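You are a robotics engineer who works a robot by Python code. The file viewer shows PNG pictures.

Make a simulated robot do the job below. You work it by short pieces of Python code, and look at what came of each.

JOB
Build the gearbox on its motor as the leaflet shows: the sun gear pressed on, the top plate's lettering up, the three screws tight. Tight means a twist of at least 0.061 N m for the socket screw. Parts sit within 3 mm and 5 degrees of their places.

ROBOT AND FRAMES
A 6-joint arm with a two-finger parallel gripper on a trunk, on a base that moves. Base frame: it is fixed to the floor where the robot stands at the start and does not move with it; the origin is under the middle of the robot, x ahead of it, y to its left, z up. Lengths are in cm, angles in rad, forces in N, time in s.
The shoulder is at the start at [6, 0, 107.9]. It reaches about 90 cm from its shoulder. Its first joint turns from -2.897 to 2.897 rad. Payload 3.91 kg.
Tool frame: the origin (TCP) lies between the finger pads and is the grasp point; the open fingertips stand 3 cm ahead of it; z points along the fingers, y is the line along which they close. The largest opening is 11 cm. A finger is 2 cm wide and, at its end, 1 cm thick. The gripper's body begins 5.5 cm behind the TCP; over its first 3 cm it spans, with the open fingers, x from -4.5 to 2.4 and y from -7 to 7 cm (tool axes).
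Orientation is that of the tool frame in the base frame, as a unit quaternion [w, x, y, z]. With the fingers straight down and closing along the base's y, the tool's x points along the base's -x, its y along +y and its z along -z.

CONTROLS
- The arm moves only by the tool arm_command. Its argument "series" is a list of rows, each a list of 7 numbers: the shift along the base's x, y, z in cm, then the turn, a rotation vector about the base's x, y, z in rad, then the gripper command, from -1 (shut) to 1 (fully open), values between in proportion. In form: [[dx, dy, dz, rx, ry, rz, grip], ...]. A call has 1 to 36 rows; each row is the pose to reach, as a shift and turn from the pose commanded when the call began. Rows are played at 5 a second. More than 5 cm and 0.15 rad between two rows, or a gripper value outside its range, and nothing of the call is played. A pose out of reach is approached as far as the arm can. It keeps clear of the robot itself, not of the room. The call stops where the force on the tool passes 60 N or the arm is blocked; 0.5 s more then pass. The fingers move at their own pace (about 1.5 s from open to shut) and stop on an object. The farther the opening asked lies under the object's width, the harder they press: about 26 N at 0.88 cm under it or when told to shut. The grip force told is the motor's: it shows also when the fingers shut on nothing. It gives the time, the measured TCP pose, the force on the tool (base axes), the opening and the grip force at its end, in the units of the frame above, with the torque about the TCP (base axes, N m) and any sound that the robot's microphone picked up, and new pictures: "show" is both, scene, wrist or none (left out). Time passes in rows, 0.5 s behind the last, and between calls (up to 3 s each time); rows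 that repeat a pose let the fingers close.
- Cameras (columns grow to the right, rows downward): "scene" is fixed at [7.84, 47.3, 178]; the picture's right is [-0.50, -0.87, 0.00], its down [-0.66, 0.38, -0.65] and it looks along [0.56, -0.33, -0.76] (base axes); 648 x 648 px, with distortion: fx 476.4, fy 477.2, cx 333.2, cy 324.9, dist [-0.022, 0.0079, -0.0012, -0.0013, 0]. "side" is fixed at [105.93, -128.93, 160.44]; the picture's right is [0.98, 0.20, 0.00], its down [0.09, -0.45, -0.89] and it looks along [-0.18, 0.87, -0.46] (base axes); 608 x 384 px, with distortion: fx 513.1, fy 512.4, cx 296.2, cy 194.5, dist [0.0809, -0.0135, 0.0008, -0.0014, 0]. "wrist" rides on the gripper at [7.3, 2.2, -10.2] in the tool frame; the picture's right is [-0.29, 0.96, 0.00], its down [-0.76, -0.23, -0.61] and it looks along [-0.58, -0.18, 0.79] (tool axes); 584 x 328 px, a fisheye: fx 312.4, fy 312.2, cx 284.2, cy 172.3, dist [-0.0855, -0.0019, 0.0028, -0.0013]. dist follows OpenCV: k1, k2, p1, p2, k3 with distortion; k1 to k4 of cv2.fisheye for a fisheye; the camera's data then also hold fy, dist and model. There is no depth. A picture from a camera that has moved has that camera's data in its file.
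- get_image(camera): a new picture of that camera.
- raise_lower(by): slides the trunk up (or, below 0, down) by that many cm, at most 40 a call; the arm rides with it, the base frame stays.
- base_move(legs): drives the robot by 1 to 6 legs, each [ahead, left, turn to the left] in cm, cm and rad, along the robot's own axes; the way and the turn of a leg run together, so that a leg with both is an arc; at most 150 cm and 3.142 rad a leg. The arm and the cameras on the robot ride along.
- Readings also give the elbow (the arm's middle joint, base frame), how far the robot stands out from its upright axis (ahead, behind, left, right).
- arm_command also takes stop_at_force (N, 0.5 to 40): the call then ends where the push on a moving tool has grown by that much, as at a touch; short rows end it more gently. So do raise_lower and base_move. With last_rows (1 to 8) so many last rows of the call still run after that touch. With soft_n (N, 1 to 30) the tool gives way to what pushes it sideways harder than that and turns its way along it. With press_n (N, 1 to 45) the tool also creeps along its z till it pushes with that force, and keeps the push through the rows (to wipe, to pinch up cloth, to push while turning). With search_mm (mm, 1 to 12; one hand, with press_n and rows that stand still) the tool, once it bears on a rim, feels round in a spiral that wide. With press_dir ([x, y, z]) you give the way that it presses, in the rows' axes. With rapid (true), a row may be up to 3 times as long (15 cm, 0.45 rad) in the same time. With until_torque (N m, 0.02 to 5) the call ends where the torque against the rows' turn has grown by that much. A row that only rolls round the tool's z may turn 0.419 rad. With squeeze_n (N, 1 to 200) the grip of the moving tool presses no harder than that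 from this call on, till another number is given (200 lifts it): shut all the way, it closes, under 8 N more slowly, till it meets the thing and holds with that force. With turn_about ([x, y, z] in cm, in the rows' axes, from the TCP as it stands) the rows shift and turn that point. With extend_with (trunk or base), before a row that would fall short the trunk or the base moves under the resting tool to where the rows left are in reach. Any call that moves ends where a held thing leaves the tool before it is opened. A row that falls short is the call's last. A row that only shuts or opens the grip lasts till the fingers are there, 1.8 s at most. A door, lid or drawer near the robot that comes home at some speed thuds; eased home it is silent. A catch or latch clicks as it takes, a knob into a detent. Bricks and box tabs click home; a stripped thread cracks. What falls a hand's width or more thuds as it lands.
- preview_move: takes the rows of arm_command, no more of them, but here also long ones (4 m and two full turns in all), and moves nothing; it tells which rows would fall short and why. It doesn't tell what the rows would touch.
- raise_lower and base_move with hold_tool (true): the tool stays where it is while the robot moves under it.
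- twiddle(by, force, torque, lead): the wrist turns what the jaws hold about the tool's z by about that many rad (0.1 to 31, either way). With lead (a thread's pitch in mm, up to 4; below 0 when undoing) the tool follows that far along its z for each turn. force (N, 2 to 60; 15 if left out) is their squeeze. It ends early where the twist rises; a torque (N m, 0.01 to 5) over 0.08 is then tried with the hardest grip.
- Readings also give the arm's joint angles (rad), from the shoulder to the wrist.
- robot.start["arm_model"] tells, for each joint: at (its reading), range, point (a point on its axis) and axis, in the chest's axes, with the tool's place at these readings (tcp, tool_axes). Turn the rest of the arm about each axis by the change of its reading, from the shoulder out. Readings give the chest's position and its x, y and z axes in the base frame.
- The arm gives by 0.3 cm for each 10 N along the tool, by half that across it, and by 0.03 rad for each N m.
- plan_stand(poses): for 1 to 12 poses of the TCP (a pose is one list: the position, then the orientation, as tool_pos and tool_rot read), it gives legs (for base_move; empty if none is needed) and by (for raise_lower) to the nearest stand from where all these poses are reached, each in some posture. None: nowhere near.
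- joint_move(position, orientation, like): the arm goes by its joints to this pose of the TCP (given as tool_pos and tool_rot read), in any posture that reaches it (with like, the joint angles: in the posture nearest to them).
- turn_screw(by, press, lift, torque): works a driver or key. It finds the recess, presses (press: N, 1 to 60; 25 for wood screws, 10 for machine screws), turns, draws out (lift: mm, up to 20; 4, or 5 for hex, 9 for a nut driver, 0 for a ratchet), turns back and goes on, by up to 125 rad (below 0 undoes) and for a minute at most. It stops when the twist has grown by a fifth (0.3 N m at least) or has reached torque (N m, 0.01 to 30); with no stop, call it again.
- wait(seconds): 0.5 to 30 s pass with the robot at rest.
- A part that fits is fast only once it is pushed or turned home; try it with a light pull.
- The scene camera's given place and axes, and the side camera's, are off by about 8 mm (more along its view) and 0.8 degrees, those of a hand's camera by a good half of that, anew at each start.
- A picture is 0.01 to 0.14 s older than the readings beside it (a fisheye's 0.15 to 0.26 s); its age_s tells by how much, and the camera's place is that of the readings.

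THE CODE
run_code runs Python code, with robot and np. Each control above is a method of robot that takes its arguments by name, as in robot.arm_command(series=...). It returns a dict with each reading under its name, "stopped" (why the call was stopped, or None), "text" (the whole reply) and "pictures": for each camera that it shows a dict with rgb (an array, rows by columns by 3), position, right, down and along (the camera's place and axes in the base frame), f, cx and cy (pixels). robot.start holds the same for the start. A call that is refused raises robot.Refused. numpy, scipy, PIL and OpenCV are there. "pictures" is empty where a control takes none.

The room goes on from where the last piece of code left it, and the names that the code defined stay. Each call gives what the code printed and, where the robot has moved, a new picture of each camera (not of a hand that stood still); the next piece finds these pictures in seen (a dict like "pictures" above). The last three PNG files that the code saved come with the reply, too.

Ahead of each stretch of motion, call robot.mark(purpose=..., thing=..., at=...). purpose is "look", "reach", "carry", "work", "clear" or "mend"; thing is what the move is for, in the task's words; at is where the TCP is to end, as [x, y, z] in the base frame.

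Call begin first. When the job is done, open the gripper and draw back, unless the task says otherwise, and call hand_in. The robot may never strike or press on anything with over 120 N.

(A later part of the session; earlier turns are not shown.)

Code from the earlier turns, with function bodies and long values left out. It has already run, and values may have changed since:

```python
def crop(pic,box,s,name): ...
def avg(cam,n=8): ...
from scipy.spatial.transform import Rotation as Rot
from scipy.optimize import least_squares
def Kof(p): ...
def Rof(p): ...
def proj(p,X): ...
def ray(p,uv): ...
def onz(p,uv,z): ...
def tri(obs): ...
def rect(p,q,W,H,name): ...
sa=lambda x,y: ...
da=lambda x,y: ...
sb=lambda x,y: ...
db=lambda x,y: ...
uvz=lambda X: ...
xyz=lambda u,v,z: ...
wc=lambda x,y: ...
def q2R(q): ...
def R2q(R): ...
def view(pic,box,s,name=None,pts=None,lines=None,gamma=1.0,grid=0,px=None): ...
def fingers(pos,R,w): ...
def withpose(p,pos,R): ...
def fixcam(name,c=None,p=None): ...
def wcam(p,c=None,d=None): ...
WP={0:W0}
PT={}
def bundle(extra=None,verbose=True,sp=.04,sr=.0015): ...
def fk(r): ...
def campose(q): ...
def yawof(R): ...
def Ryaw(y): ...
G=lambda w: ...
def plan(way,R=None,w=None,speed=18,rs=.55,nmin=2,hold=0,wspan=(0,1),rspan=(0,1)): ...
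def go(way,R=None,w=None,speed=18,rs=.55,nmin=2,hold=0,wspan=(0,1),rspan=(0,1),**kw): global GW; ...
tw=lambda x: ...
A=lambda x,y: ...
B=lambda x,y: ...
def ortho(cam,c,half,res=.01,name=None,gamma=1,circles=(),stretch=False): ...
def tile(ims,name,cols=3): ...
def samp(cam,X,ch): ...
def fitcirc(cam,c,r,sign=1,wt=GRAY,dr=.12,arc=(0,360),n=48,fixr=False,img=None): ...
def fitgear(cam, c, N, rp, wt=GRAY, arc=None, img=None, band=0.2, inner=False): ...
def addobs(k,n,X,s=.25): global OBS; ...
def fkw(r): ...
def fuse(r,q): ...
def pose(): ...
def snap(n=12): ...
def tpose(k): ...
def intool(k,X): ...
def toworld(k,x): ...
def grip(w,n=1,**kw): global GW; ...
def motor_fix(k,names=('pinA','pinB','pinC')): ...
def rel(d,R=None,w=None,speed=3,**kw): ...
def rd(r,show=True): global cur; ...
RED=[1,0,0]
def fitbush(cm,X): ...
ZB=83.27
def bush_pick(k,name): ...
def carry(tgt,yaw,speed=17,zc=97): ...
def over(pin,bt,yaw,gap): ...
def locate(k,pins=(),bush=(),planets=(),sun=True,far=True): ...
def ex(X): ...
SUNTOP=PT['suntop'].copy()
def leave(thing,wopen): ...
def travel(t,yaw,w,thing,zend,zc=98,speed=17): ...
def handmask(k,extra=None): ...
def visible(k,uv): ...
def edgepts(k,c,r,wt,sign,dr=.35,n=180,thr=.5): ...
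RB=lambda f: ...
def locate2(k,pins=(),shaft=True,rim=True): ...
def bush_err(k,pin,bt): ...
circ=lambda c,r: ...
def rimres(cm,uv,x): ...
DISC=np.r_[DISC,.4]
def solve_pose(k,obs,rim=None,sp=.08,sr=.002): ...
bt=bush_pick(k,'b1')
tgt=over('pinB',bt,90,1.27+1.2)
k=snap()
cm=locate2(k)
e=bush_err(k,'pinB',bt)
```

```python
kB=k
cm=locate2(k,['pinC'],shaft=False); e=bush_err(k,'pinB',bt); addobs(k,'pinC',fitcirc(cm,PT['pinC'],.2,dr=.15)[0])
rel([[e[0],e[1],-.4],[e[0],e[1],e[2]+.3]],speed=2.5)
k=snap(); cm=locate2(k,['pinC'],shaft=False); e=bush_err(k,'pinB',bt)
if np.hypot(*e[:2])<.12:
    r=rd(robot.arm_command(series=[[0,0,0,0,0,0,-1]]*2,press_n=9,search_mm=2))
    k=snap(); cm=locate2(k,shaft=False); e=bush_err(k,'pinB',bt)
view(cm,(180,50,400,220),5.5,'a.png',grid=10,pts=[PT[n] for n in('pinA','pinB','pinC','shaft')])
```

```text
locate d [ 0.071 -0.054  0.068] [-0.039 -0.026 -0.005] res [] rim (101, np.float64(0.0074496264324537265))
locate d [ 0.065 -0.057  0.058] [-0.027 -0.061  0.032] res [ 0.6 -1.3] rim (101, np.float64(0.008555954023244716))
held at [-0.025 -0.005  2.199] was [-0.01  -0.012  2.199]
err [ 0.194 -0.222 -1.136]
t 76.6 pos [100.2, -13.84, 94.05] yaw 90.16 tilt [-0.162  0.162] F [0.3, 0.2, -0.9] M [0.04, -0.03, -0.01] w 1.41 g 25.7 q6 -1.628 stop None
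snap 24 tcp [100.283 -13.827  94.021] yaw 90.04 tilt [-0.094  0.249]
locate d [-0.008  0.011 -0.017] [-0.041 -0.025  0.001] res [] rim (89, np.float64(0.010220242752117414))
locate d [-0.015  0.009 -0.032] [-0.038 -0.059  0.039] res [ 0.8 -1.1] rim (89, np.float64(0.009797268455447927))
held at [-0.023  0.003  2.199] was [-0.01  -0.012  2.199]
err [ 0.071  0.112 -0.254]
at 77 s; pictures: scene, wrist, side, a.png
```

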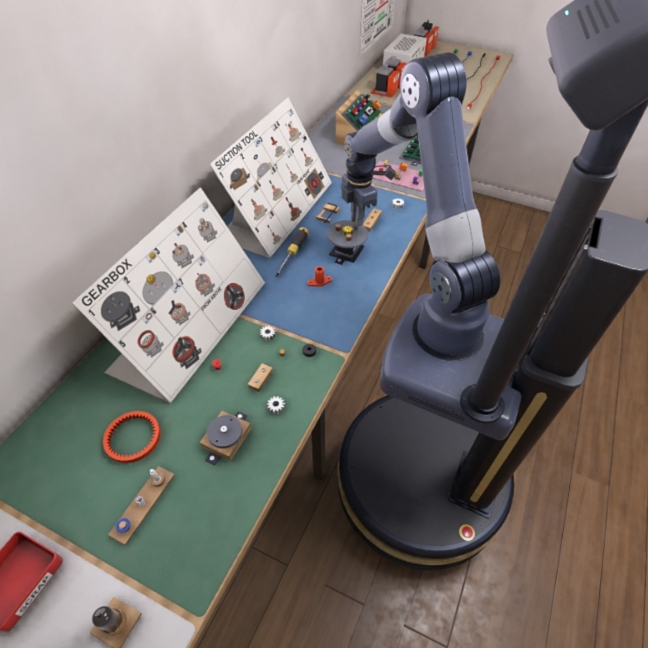

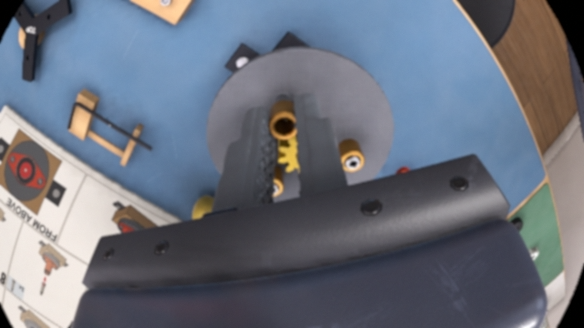

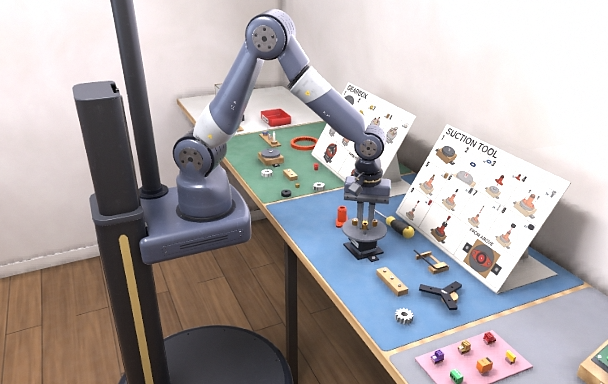

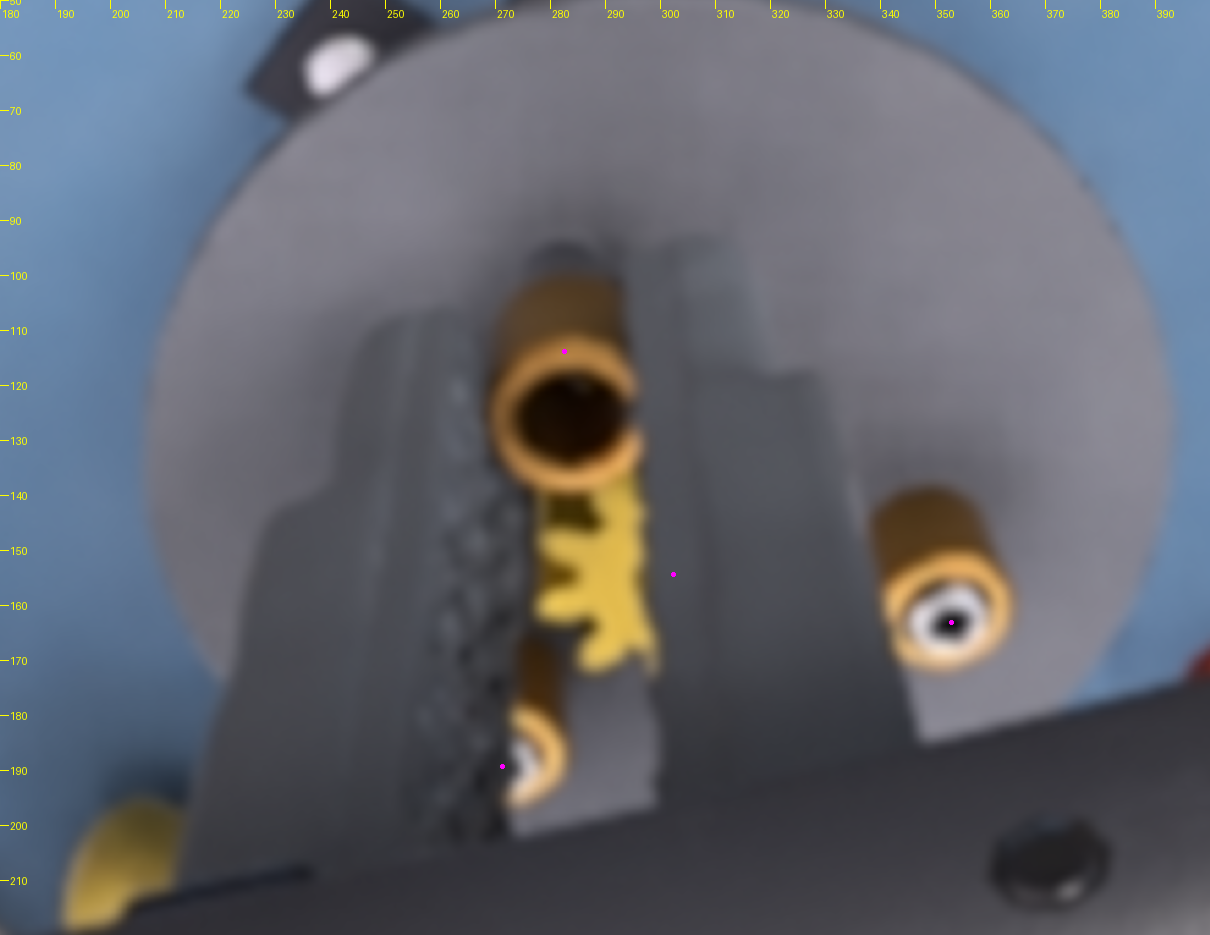

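```python
r=rd(robot.arm_command(series=[[.05,.07,-.08,0,0,0,-1]]))
r=rd(robot.arm_command(series=[[0,0,0,0,0,0,-1]]*2,press_n=9,search_mm=2.5))
k=snap(); cm=locate2(k,shaft=False); e=bush_err(k,'pinB',bt)
view(cm,(180,50,400,220),5.5,'a.png',grid=10,pts=[PT[n] for n in('pinA','pinB','pinC','shaft')])
```

```text
t 77.0 pos [100.31, -13.85, 93.91] yaw 90.16 tilt [-0.162  0.162] F [-0.5, -1.3, -0.4] M [0.01, 0.0, -0.03] w 1.41 g 26.0 q6 -1.628 stop None
t 83.5 pos [100.27, -13.43, 92.1] yaw 90.08 tilt [-0.081 -0.567] F [-0.5, -3.1, 2.1] M [-0.09, 0.03, 0.03] w 1.4 g 26.3 q6 -1.604 stop stopped in row 2: it sank and bears again, or is held from two sides; the commanded pose is now the measured one
    ['mean force: [-0.44, 1.16, 5.81]', 'the tool went since the first touch: [0.04, 0.22, -0.1]']
snap 25 tcp [100.339 -13.487  92.202] yaw 90.15 tilt [-0.132 -0.537]
locate d [ 0.057 -0.021 -0.018] [-0.025 -0.011 -0.004] res [] rim (83, np.float64(0.008967971643775385))
held at [ 0.043 -0.002  2.2  ] was [-0.01  -0.012  2.199]
err [-0.051 -0.152  1.55 ]
at 83 s; pictures: scene, wrist, side, a.png
```

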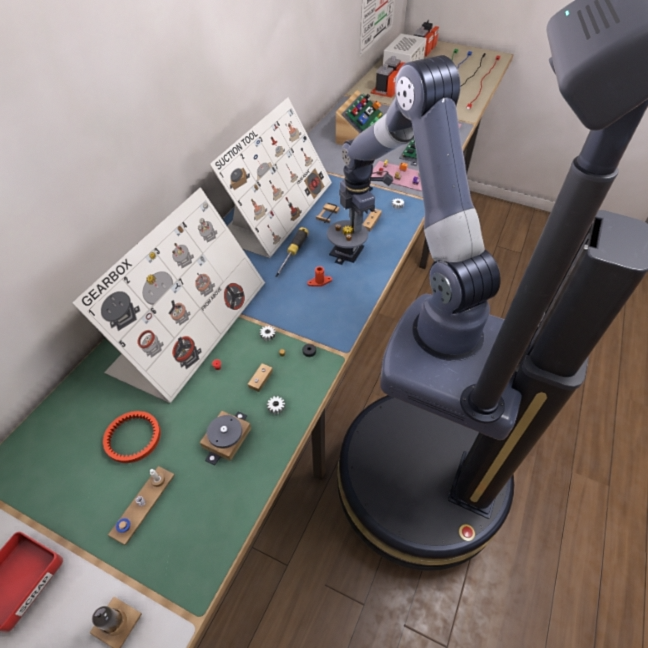

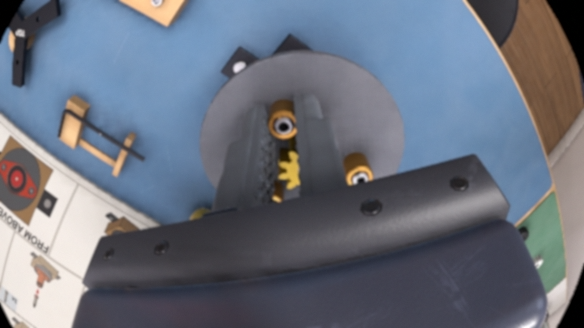

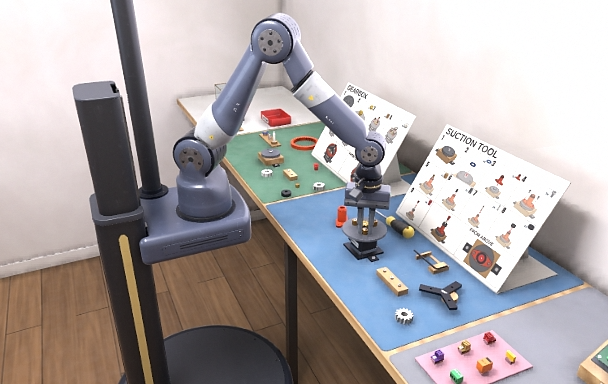

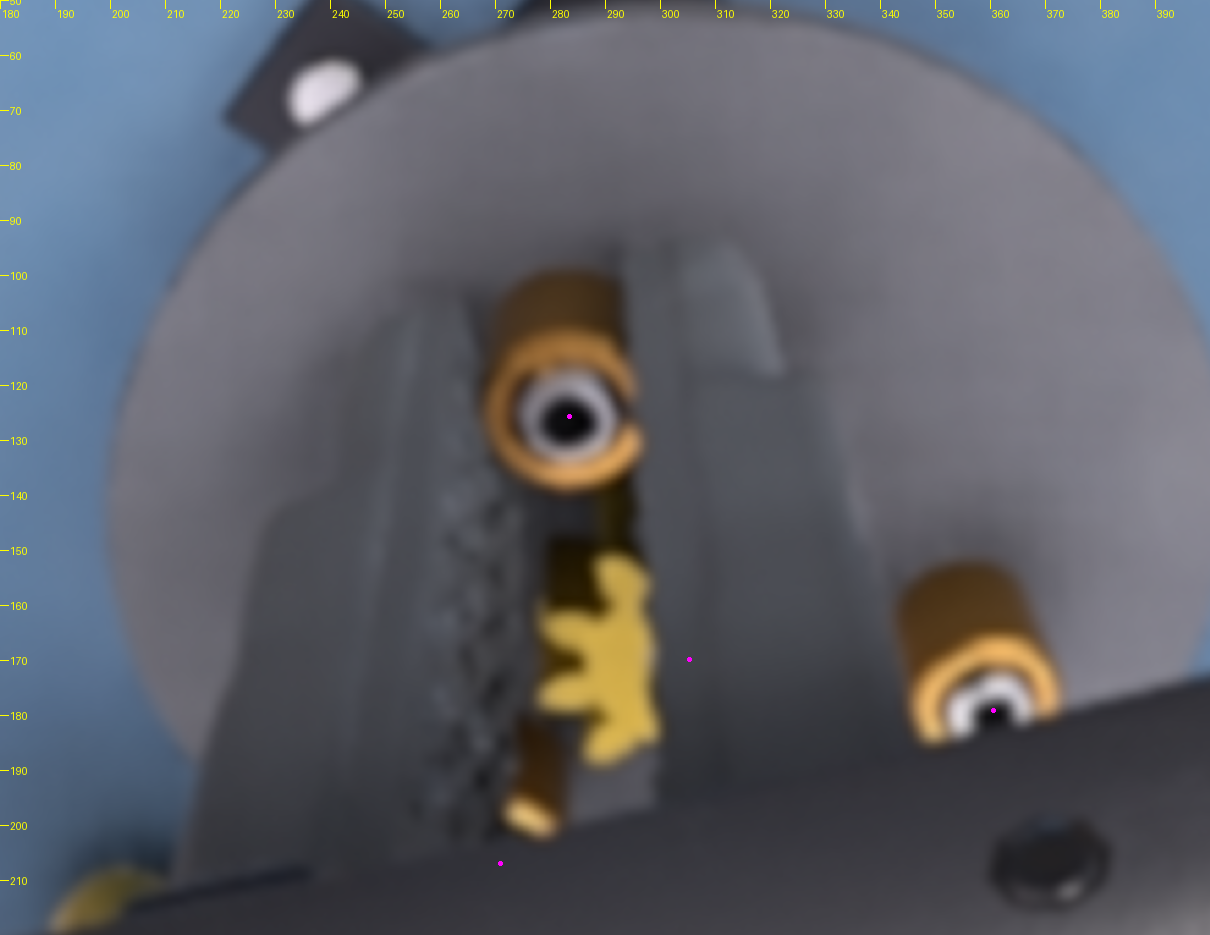

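```python
leave('third bushing',2.3)
travel(np.r_[PT['planet3'][:2],87.8],43,5.4,'first planet gear',85.4,zc=97,speed=14)
k=snap(); cm=wcam(WP[k]); c,ph,pp,e=fitgear(cm,PT['planet3'],14,1.75,RED); print(c,ph,pp,e); kp3=k
view(cm,(0,0,584,328),2.2,'a.png',pts=list(PT.values()))
```

```text
t 84.0 pos [100.42, -13.34, 92.23] yaw 90.08 tilt [-0.081 -0.567] F [0.2, -0.4, 0.7] M [-0.02, -0.01, -0.01] w 2.29 g 0.1 q6 -1.6 stop None
    ['mean force: [-0.69, -1.0, 0.44]']
t 87.8 pos [111.29, -36.76, 87.74] yaw 43.28 tilt [-0.149  0.064] F [0.7, 0.6, 0.2] M [-0.03, 0.02, 0.0] w 5.39 g 0.0 q6 -1.182 stop None
snap 26 tcp [111.351 -36.736  87.708] yaw 43.26 tilt [-0.098  0.056]
[111.346 -36.667  83.202] 17.991406183288536 [1.715 0.211 0.038] 0.09941539503909781
at 88 s; pictures: scene, wrist, side, a.png
```

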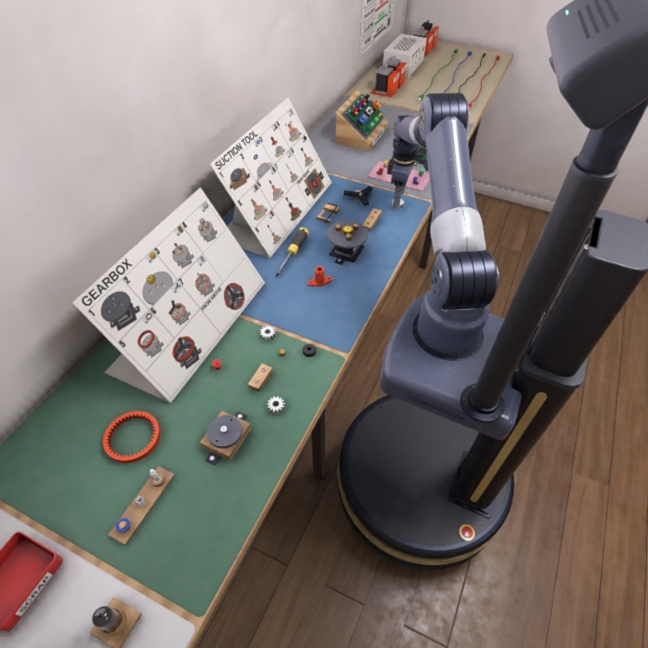

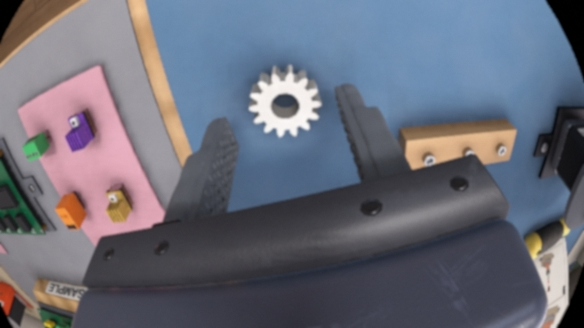

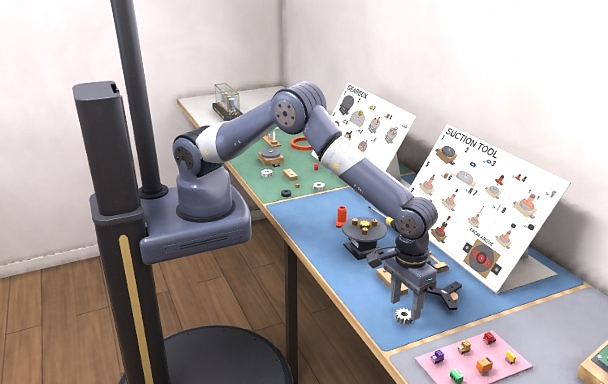

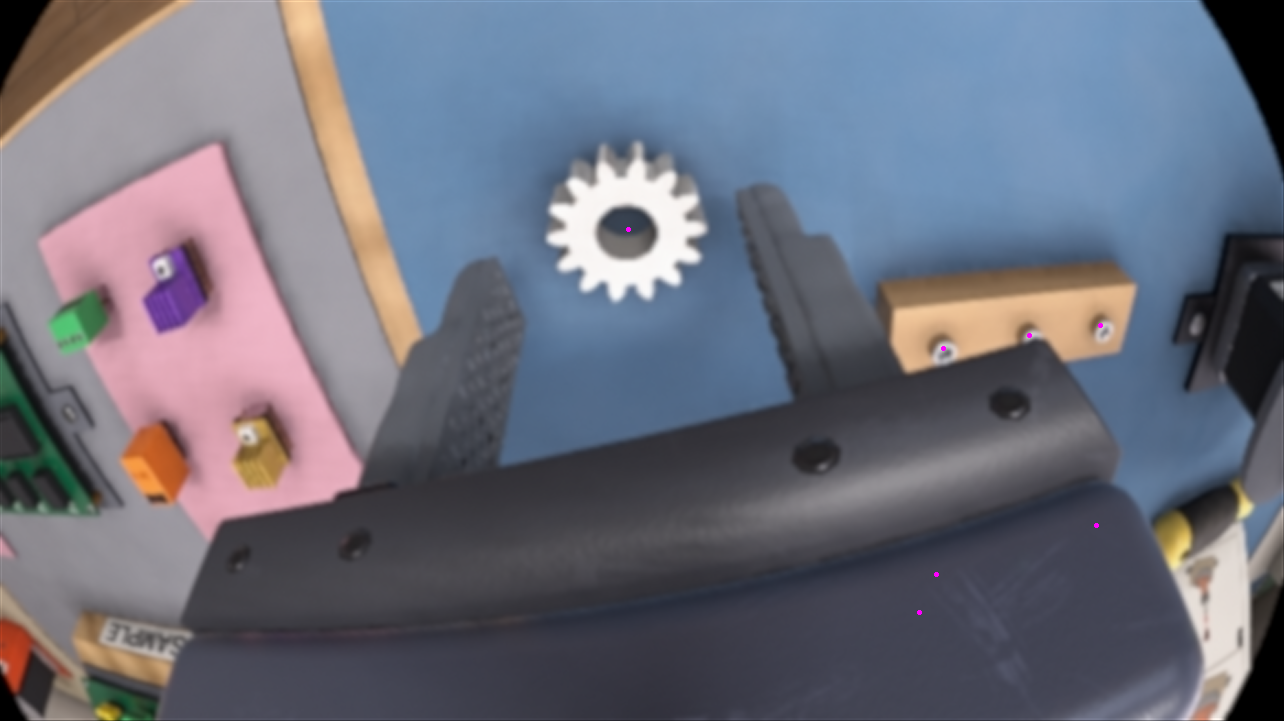

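```python
addobs(k,'planet3',c)
ZP=83.2; PP=360/14
wrap=lambda a,p:(a+p/2)%p-p/2
def held_planet(k,X):
    cm=wcam(WP[k]); p,R=tpose(k); ya=R.apply([0,1,0])
    c,ph,pp,e=fitgear(cm,X,14,1.75,RED,arc=lambda x,y:(x*ya[0]+y*ya[1])<1.6); b=fitcirc(cm,c,.74,1,[0,0,1])
    t=intool(k,c); dph=wrap(ph-yawof(R),PP); print('held planet',t,'bore',intool(k,b[0]),b[1],'phase',ph,'rel',dph,pp,e); return t,dph
def planet_pick(k,name):
    cm=wcam(WP[k]); c,ph,pp,e=fitgear(cm,np.r_[PT[name][:2],ZP],14,1.75,RED); p,R=tpose(k); d=c-p; dy=wrap(ph-yawof(R),PP); print(c,ph,dy,e)
    assert e<.15 and np.hypot(*d[:2])<.8
    rel([[d[0],d[1],-1.0],[d[0],d[1],85.4-p[2]]],Rot.from_euler('z',dy,degrees=True)*R,5.0,speed=5)
    grip(0,1)
    k=snap(); return held_planet(k,np.r_[tpose(k)[0][:2],ZP])
pt_,dph=planet_pick(k,'planet3')
yw=48.57-dph; tgt=over('pinA',pt_,yw,1.2+.8)
robot.mark(purpose='carry',thing='first planet gear',at=[float(tgt[0]),float(tgt[1]),92.1])
carry(tgt,yw,speed=14,zc=96.5)
k=snap(); cm=locate2(k,['pinB','pinC']); t,dph=held_planet(k,toworld(k,pt_))
print('sun',fitgear(cm,SUNTOP,10,1.25,[1,0,-1]))
print('err',PT['pinA']-toworld(k,t+[0,0,1.2]))
view(cm,(180,0,400,170),5.5,'a.png',grid=10,pts=[PT[n] for n in('pinA','pinB','pinC','shaft')])
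```

```text
[111.347 -36.666  83.2  ] 17.99338736839776 0.44893033953539785 0.09939110927420976
t 89.0 pos [111.14, -36.75, 85.43] yaw 43.28 tilt [-0.297  0.128] F [0.5, 0.6, 0.4] M [-0.02, 0.03, 0.0] w 5.13 g 0.0 q6 -1.182 stop None
t 89.6 pos [111.25, -36.71, 85.45] yaw 43.28 tilt [ 0.255 -0.022] F [0.2, 0.6, 0.1] M [0.0, 0.01, 0.02] w 3.75 g 26.0 q6 -1.183 stop None
    ['mean force: [0.07, 0.13, -0.03]']
snap 27 tcp [111.212 -36.751  85.417] yaw 43.28 tilt [ 0.196 -0.107]
held planet [-0.04   0.003  2.217] bore [-0.053 -0.003  2.217] 0.7534172621443761 phase 18.033626059869288 rel 0.47088844934998164 [1.767 0.174 0.036] 0.12577723464225635
t 93.3 pos [102.64, -8.93, 94.64] yaw 48.01 tilt [-0.035  0.36 ] F [-0.2, -0.4, -0.3] M [0.02, 0.01, -0.01] w 3.74 g 25.8 q6 -0.789 stop None
snap 28 tcp [102.644  -8.94   94.651] yaw 48.00 tilt [-0.011  0.356]
locate d [-0.033  0.03   0.167] [ 0.004  0.015 -0.005] res [] rim (65, np.float64(0.002998046275014765))
locate d [-0.046  0.031  0.171] [-0.024 -0.018 -0.035] res [ 0.3 -0.2  0.2 -0.2  0.3  0.1] rim (65, np.float64(0.003833748145174454))
held planet [-0.022  0.008  2.217] bore [-0.051 -0.     2.217] 0.7555733602137533 phase 22.656720464009684 rel 0.4107034226341959 [1.772 0.177 0.041] 0.17077649525271166
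sun (array([100.06 , -10.705,  89.847]), np.float64(35.500949935141236), array([1.193, 0.259, 0.052]), np.float64(0.09925436491706194))
err [-0.103 -0.088 -1.139]
at 93 s; pictures: scene, wrist, side, a.png
```

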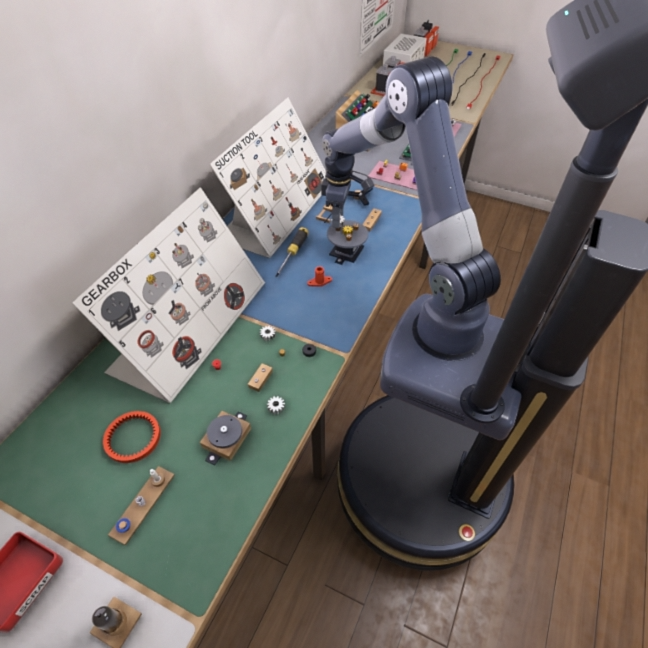

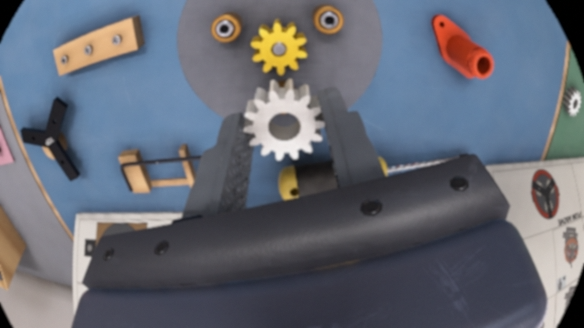

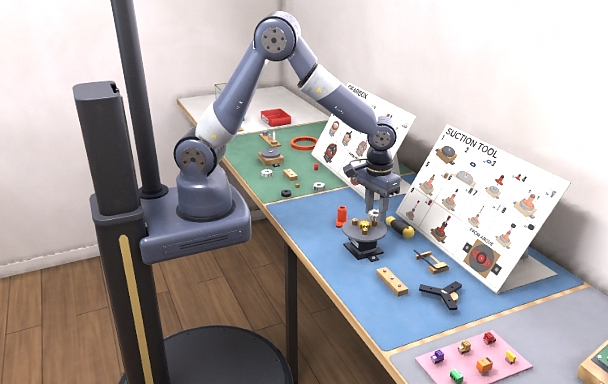

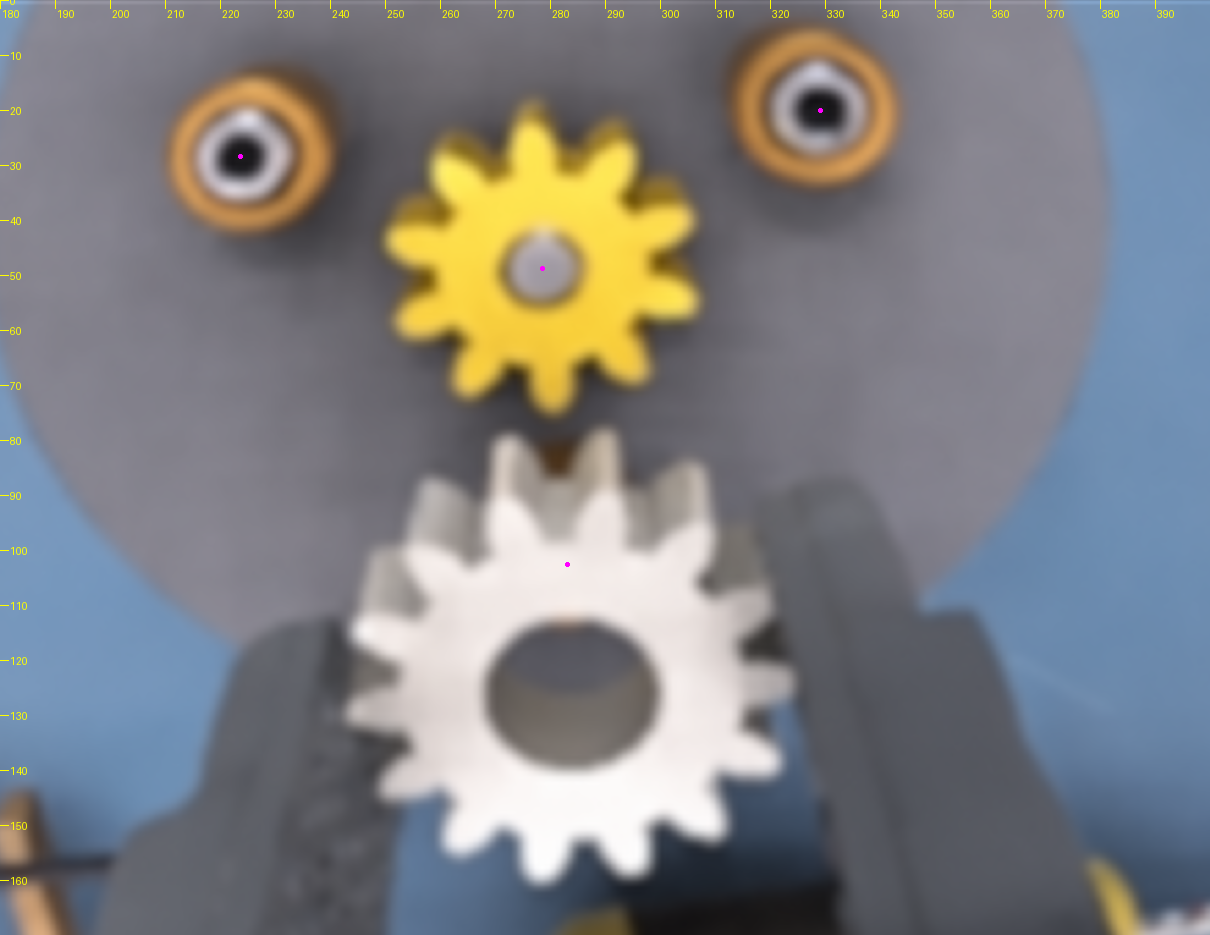

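```python
k28=k
pt_=np.array([-.048,0,2.217])
e=PT['pinA']-toworld(k,pt_+[0,0,1.2])
rel([[e[0],e[1],-.5],[e[0],e[1],e[2]]],speed=2.5)
k=snap(); cm=locate2(k,['pinB','pinC']); e=PT['pinA']-toworld(k,pt_+[0,0,1.2]); print(e)
rel([[e[0]*.8,e[1]*.8,-.15],[e[0]*.8,e[1]*.8,e[2]-1.75]],speed=1.6,stop_at_force=4)
k=snap(); cm=locate2(k,['pinB','pinC']); e=PT['pinA']-toworld(k,pt_+[0,0,1.2]); print(e)
view(cm,(180,0,400,170),5.5,'a.png',grid=10,pts=[PT[n] for n in('pinA','pinB','pinC','shaft')])
```

```text
t 94.5 pos [102.38, -8.91, 93.64] yaw 48.16 tilt [0.011 0.256] F [1.8, -1.1, -0.3] M [-0.04, -0.04, 0.0] w 3.74 g 25.6 q6 -0.789 stop None
snap 29 tcp [102.402  -8.95   93.507] yaw 48.08 tilt [0.012 0.294]
locate d [-0.001  0.005 -0.069] [-0.006  0.002 -0.   ] res [] rim (69, np.float64(0.006034979457847811))
locate d [ 0.005  0.015 -0.073] [-0.05  -0.005 -0.078] res [ 0.3 -0.7  0.3 -0.3  0.2  1.3] rim (69, np.float64(0.004822424874848075))
[ 0.064 -0.07   0.249]
t 95.6 pos [102.35, -8.96, 93.63] yaw 48.16 tilt [0.011 0.256] F [2.1, -0.8, -0.2] M [0.0, -0.05, 0.01] w 3.74 g 26.4 q6 -0.789 stop stopped in row 3: the force on the tool changed by as much as was asked; the commanded pose now lies on the row's line, as far along as the tool got
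snap 30 tcp [102.403  -8.973  93.521] yaw 48.06 tilt [0.043 0.303]
locate d [-0.019 -0.026 -0.093] [-0.009  0.006  0.001] res [] rim (70, np.float64(0.0034608547507692933))
locate d [-0.019 -0.02  -0.096] [-0.039 -0.011 -0.041] res [ 0.3 -0.6  0.4 -0.2 -0.1  0.5] rim (70, np.float64(0.003585952731101738))
[ 0.086 -0.014  0.259]
at 96 s; pictures: scene, wrist, side, a.png
```

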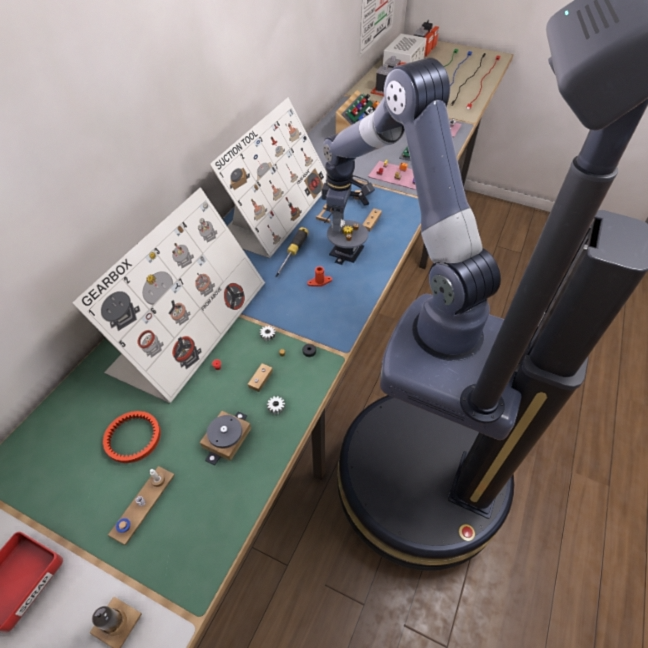

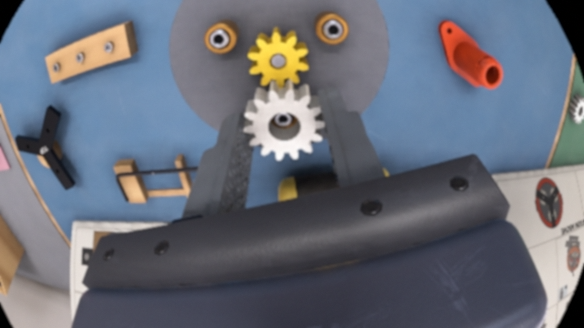

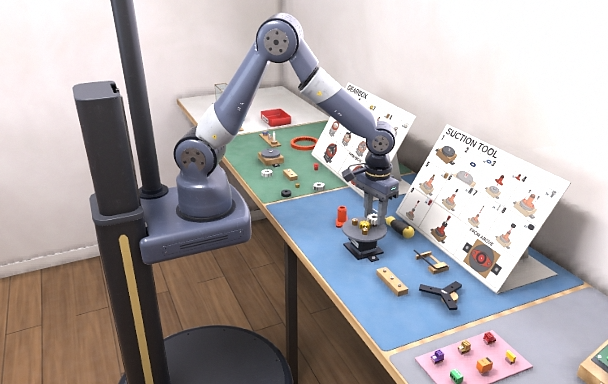

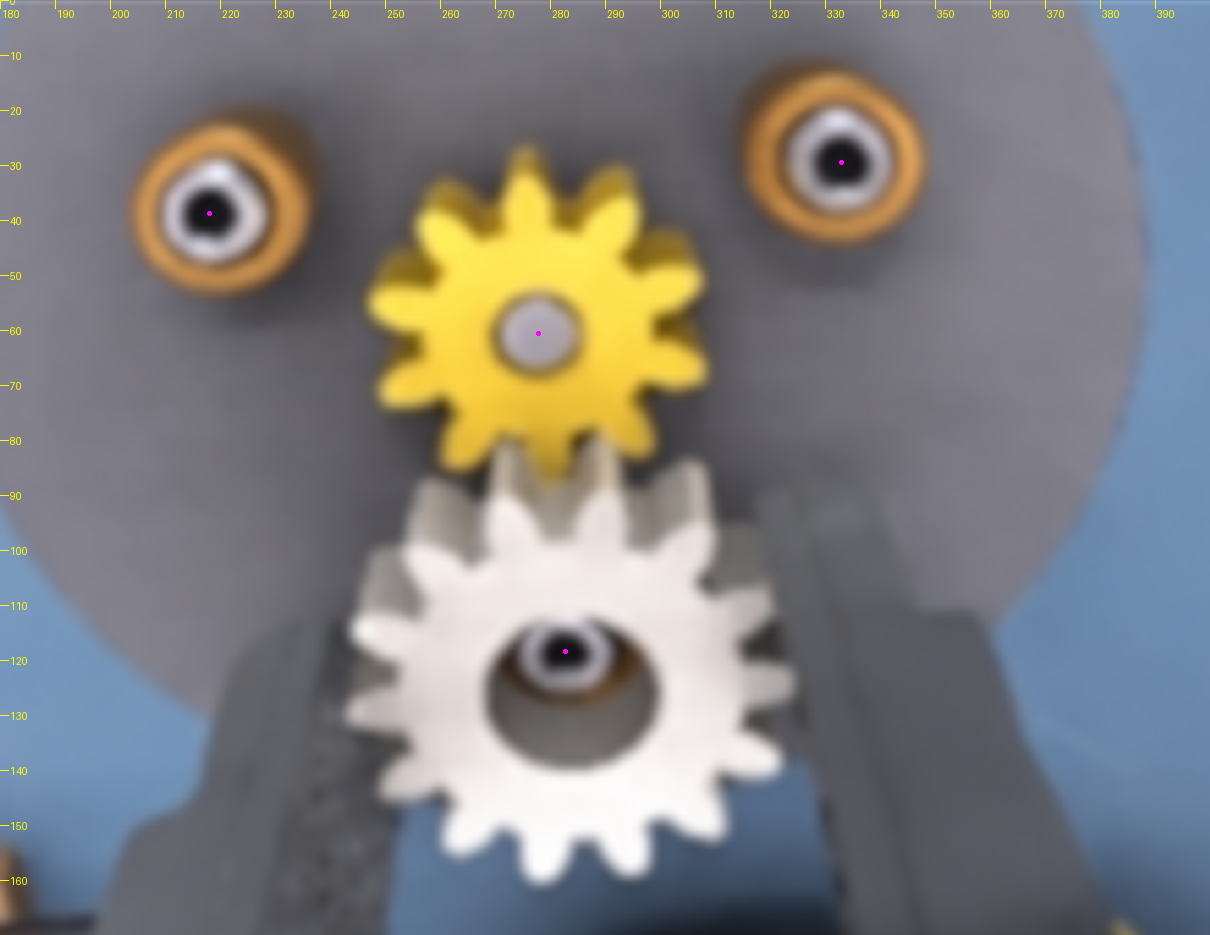

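```python
r=rd(robot.arm_command(series=[[0,0,0,0,0,0,-1]]*2,press_n=9,search_mm=2))
k=snap(); cm=locate2(k,['pinB','pinC']); e=PT['pinA']-toworld(k,pt_+[0,0,1.2]); print(e)
view(cm,(180,0,400,170),5.5,'a.png',grid=10,pts=[PT[n] for n in('pinA','pinB','pinC','shaft')])
```

```text
t 102.7 pos [102.52, -9.02, 92.29] yaw 48.52 tilt [-0.481  0.788] F [-1.6, 3.7, 2.5] M [0.06, -0.01, -0.03] w 3.74 g 25.9 q6 -0.808 stop stopped in row 2: it sank and bears again, or is held from two sides; the commanded pose is now the measured one
    ['mean force: [1.28, 0.2, 6.47]', 'the tool went since the first touch: [0.18, -0.07, 0.0]']
snap 31 tcp [102.598  -9.12   92.227] yaw 48.42 tilt [-0.398  0.726]
locate d [-0.015  0.033 -0.04 ] [ 0.004  0.005 -0.004] res [] rim (82, np.float64(0.00433532597764108))
locate d [-0.011  0.042 -0.043] [-0.05   0.008 -0.055] res [ 0.4 -0.5  0.  -0.1  0.3  0.7] rim (82, np.float64(0.004157009337022899))
[-0.09   0.046  1.499]
at 103 s; pictures: scene, wrist, side, a.png
```

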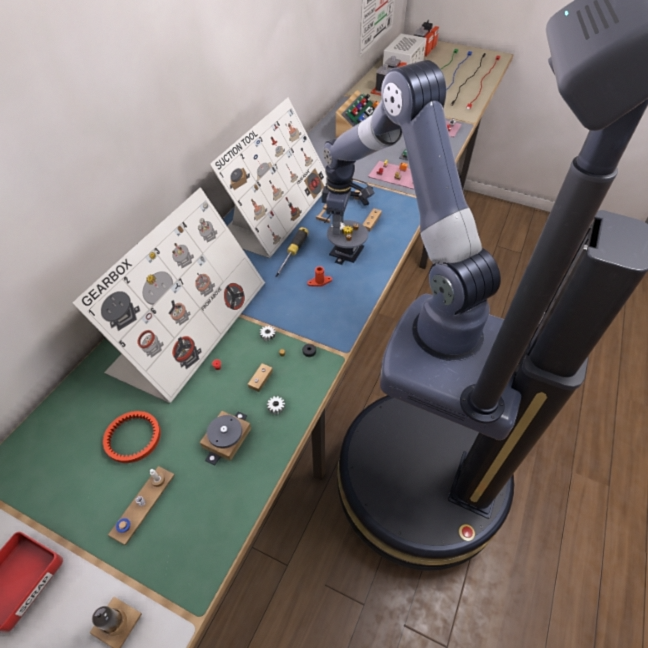

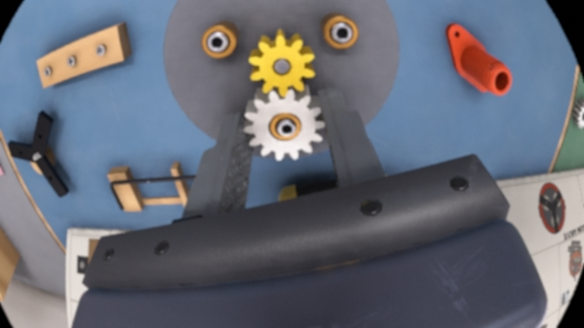

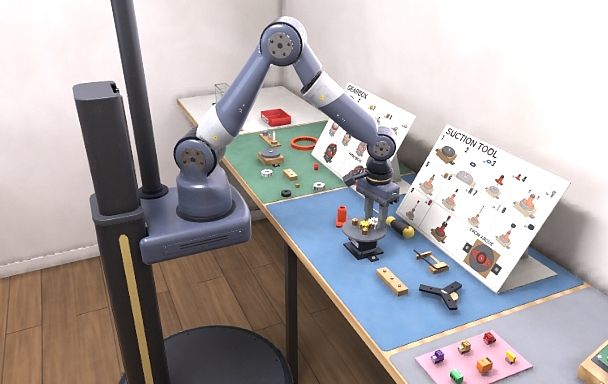

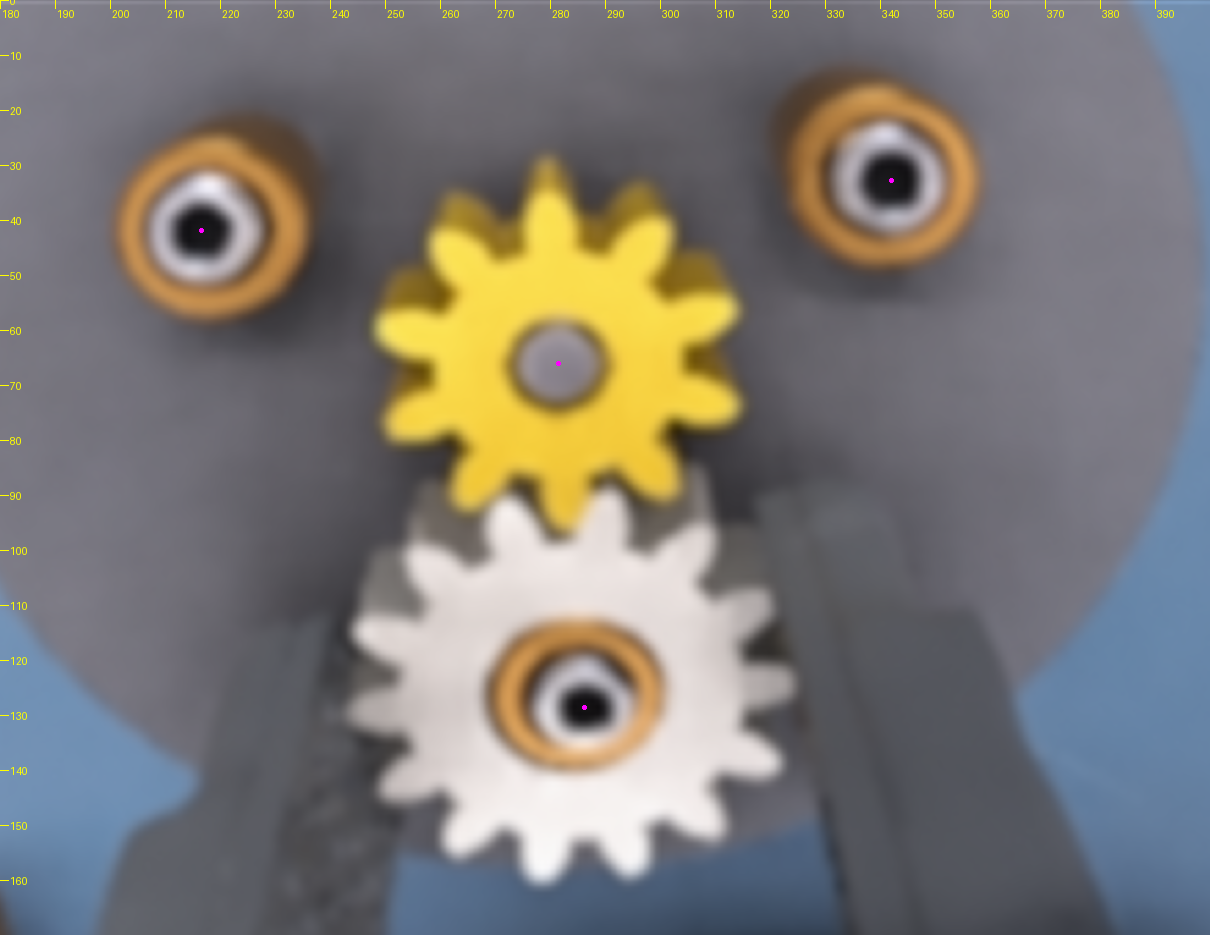

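```python
k31=k; print('sun',fitgear(cm,SUNTOP,10,1.25,[1,0,-1]))
leave('first planet gear',4.8)
travel(np.r_[PT['planet2'][:2],87.8],15.1,5.4,'second planet gear',85.4,zc=97.5,speed=16)
k=snap(); addobs(k,'planet2',fitgear(wcam(WP[k]),PT['planet2'],14,1.75,RED)[0])
pt_,dph=planet_pick(k,'planet2')
yw=-28.6-dph; tgt=over('pinC',pt_,yw,1.2+.6)
robot.mark(purpose='carry',thing='second planet gear',at=[float(tgt[0]),float(tgt[1]),92.1])
carry(tgt,yw,speed=16,zc=96.5)
k=snap(); cm=locate2(k,shaft=False); t,dph=held_planet(k,toworld(k,pt_))
print('err',PT['pinC']-toworld(k,pt_+[0,0,1.2]))
view(cm,(180,50,400,220),5.5,'a.png',grid=10,pts=[PT[n] for n in('pinA','pinB','pinC','shaft')],lines=[circ(DISC[:3],DISC[3])])
```

```text
sun (array([100.069, -10.699,  89.847]), np.float64(34.43445193259567), array([1.203, 0.255, 0.049]), np.float64(0.11852742451329636))
t 104.1 pos [102.47, -9.02, 92.27] yaw 48.31 tilt [-0.538  0.638] F [-0.2, 0.3, 0.8] M [0.03, -0.01, -0.01] w 4.82 g 0.0 q6 -0.806 stop None
    ['mean force: [0.02, 0.19, 0.23]']
t 108.7 pos [82.19, 22.89, 88.04] yaw 15.63 tilt [ 0.243 -0.082] F [-0.6, 0.5, -0.5] M [0.02, 0.01, 0.02] w 5.44 g 0.0 q6 0.654 stop None
snap 32 tcp [82.25  22.792 87.94 ] yaw 15.56 tilt [ 0.261 -0.168]
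[82.438 22.806 83.2  ] 14.996673880900948 -0.5666626342425687 0.15427079658653428
Traceback (most recent call last):
  File "code39", line 6, in <module>
    pt_,dph=planet_pick(k,'planet2')
            ~~~~~~~~~~~^^^^^^^^^^^^^
  File "code36", line 11, in planet_pick
    assert e<.15 and np.hypot(*d[:2])<.8
           ^^^^^^^^^^^^^^^^^^^^^^^^^^^^^
AssertionError
at 109 s; pictures: scene, wrist, side
```

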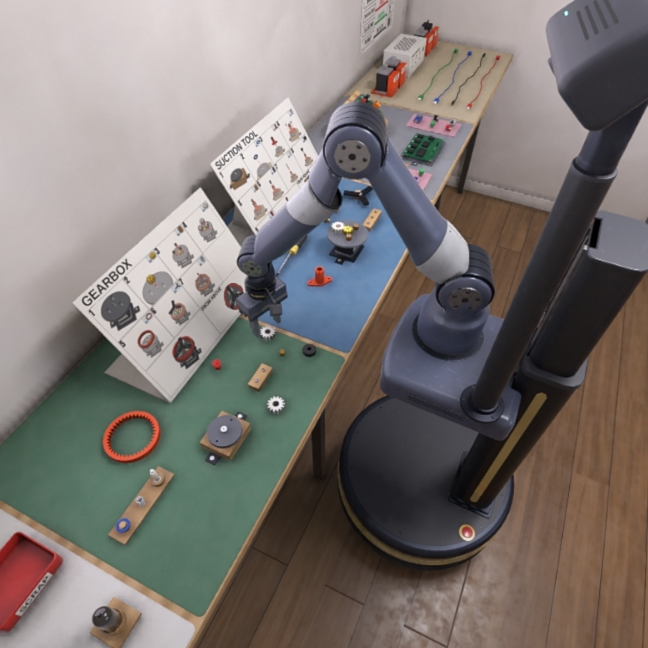

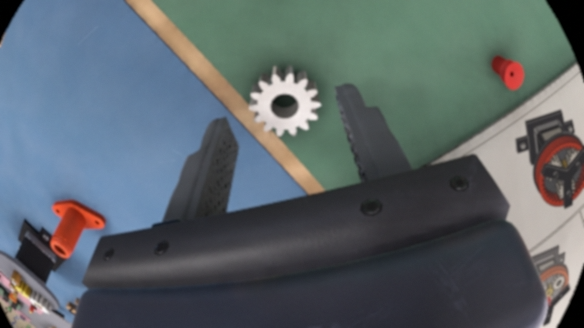

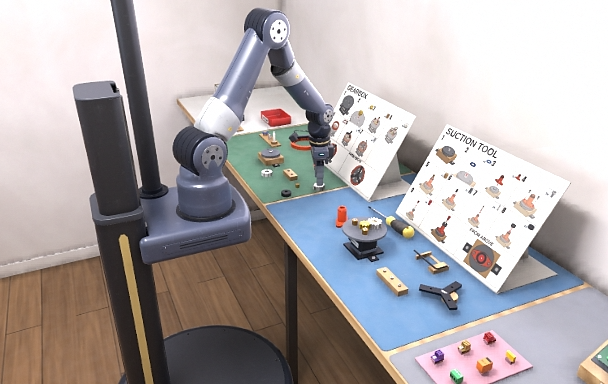

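```python
def planet_pick(k,name):
    cm=wcam(WP[k]); c,ph,pp,e=fitgear(cm,np.r_[PT[name][:2],ZP],14,1.75,[0,0,1]); p,R=tpose(k); d=c-p; dy=wrap(ph-yawof(R),PP); print(c,ph,dy,e)
    assert e<.2 and np.hypot(*d[:2])<.8
    rel([[d[0],d[1],-1.0],[d[0],d[1],85.4-p[2]]],Rot.from_euler('z',dy,degrees=True)*R,5.0,speed=5)
    grip(0,1)
    k=snap(); return held_planet(k,np.r_[tpose(k)[0][:2],ZP])
def held_planet(k,X):
    cm=wcam(WP[k]); p,R=tpose(k); ya=R.apply([0,1,0])
    c,ph,pp,e=fitgear(cm,X,14,1.75,[0,0,1],arc=lambda x,y:(x*ya[0]+y*ya[1])<1.6); b=fitcirc(cm,c,.74,1,[0,0,1])
    t=intool(k,b[0]); dph=wrap(ph-yawof(R),PP); print('held planet',intool(k,c),'bore',t,b[1],'phase',ph,'rel',dph,pp,e); return t,dph
pt_,dph=planet_pick(k,'planet2')
yw=-28.0-dph; tgt=over('pinC',pt_,yw,1.2+.6)
robot.mark(purpose='carry',thing='second planet gear',at=[float(tgt[0]),float(tgt[1]),92.1])
carry(tgt,yw,speed=16,zc=96.5)
k=snap(); cm=locate2(k,shaft=False); t,dph=held_planet(k,toworld(k,pt_))
print('err',PT['pinC']-toworld(k,pt_+[0,0,1.2]))
view(cm,(180,50,400,220),5.5,'a.png',grid=10,pts=[PT[n] for n in('pinA','pinB','pinC','shaft')],lines=[circ(DISC[:3],DISC[3])])
```

```text
[82.435 22.814 83.2  ] 14.97979836159842 -0.5835381535450974 0.10088345212620409
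t 109.9 pos [82.57, 22.76, 85.34] yaw 15.06 tilt [ 0.159 -0.326] F [0.1, 0.2, -0.2] M [-0.01, -0.02, 0.02] w 5.14 g 0.0 q6 0.66 stop None
t 110.7 pos [82.51, 22.86, 85.38] yaw 14.48 tilt [ 0.157 -0.327] F [-0.4, 0.3, 0.3] M [0.01, 0.03, -0.03] w 3.73 g 26.0 q6 0.672 stop None
    ['mean force: [-0.19, 0.25, 0.2]']
snap 33 tcp [82.567 22.856 85.37 ] yaw 14.48 tilt [ 0.215 -0.347]
held planet [ 0.126 -0.01   2.17 ] bore [ 0.12  -0.012  2.17 ] 0.7493817454787559 phase 14.730692921149544 rel 0.25532610800706657 [1.771 0.168 0.04 ] 0.19187168961017845
t 115.3 pos [97.55, -9.55, 94.0] yaw -27.77 tilt [-0.112  0.5  ] F [0.4, 0.2, -0.1] M [0.0, 0.0, -0.01] w 3.73 g 26.1 q6 0.52 stop None
snap 34 tcp [97.68  -9.548 94.069] yaw -27.80 tilt [-0.035  0.479]
locate d [ 0.029 -0.031  0.071] [-0.002  0.003 -0.001] res [] rim (77, np.float64(0.008720888643780178))
held planet [0.226 0.009 2.171] bore [ 0.117 -0.016  2.17 ] 0.7502014992873024 phase 23.926371088691685 rel 0.2947622407459569 [1.763 0.127 0.082] 0.21504370496617584
err [-0.266  0.049 -0.506]
at 115 s; pictures: scene, wrist, side, a.png
```

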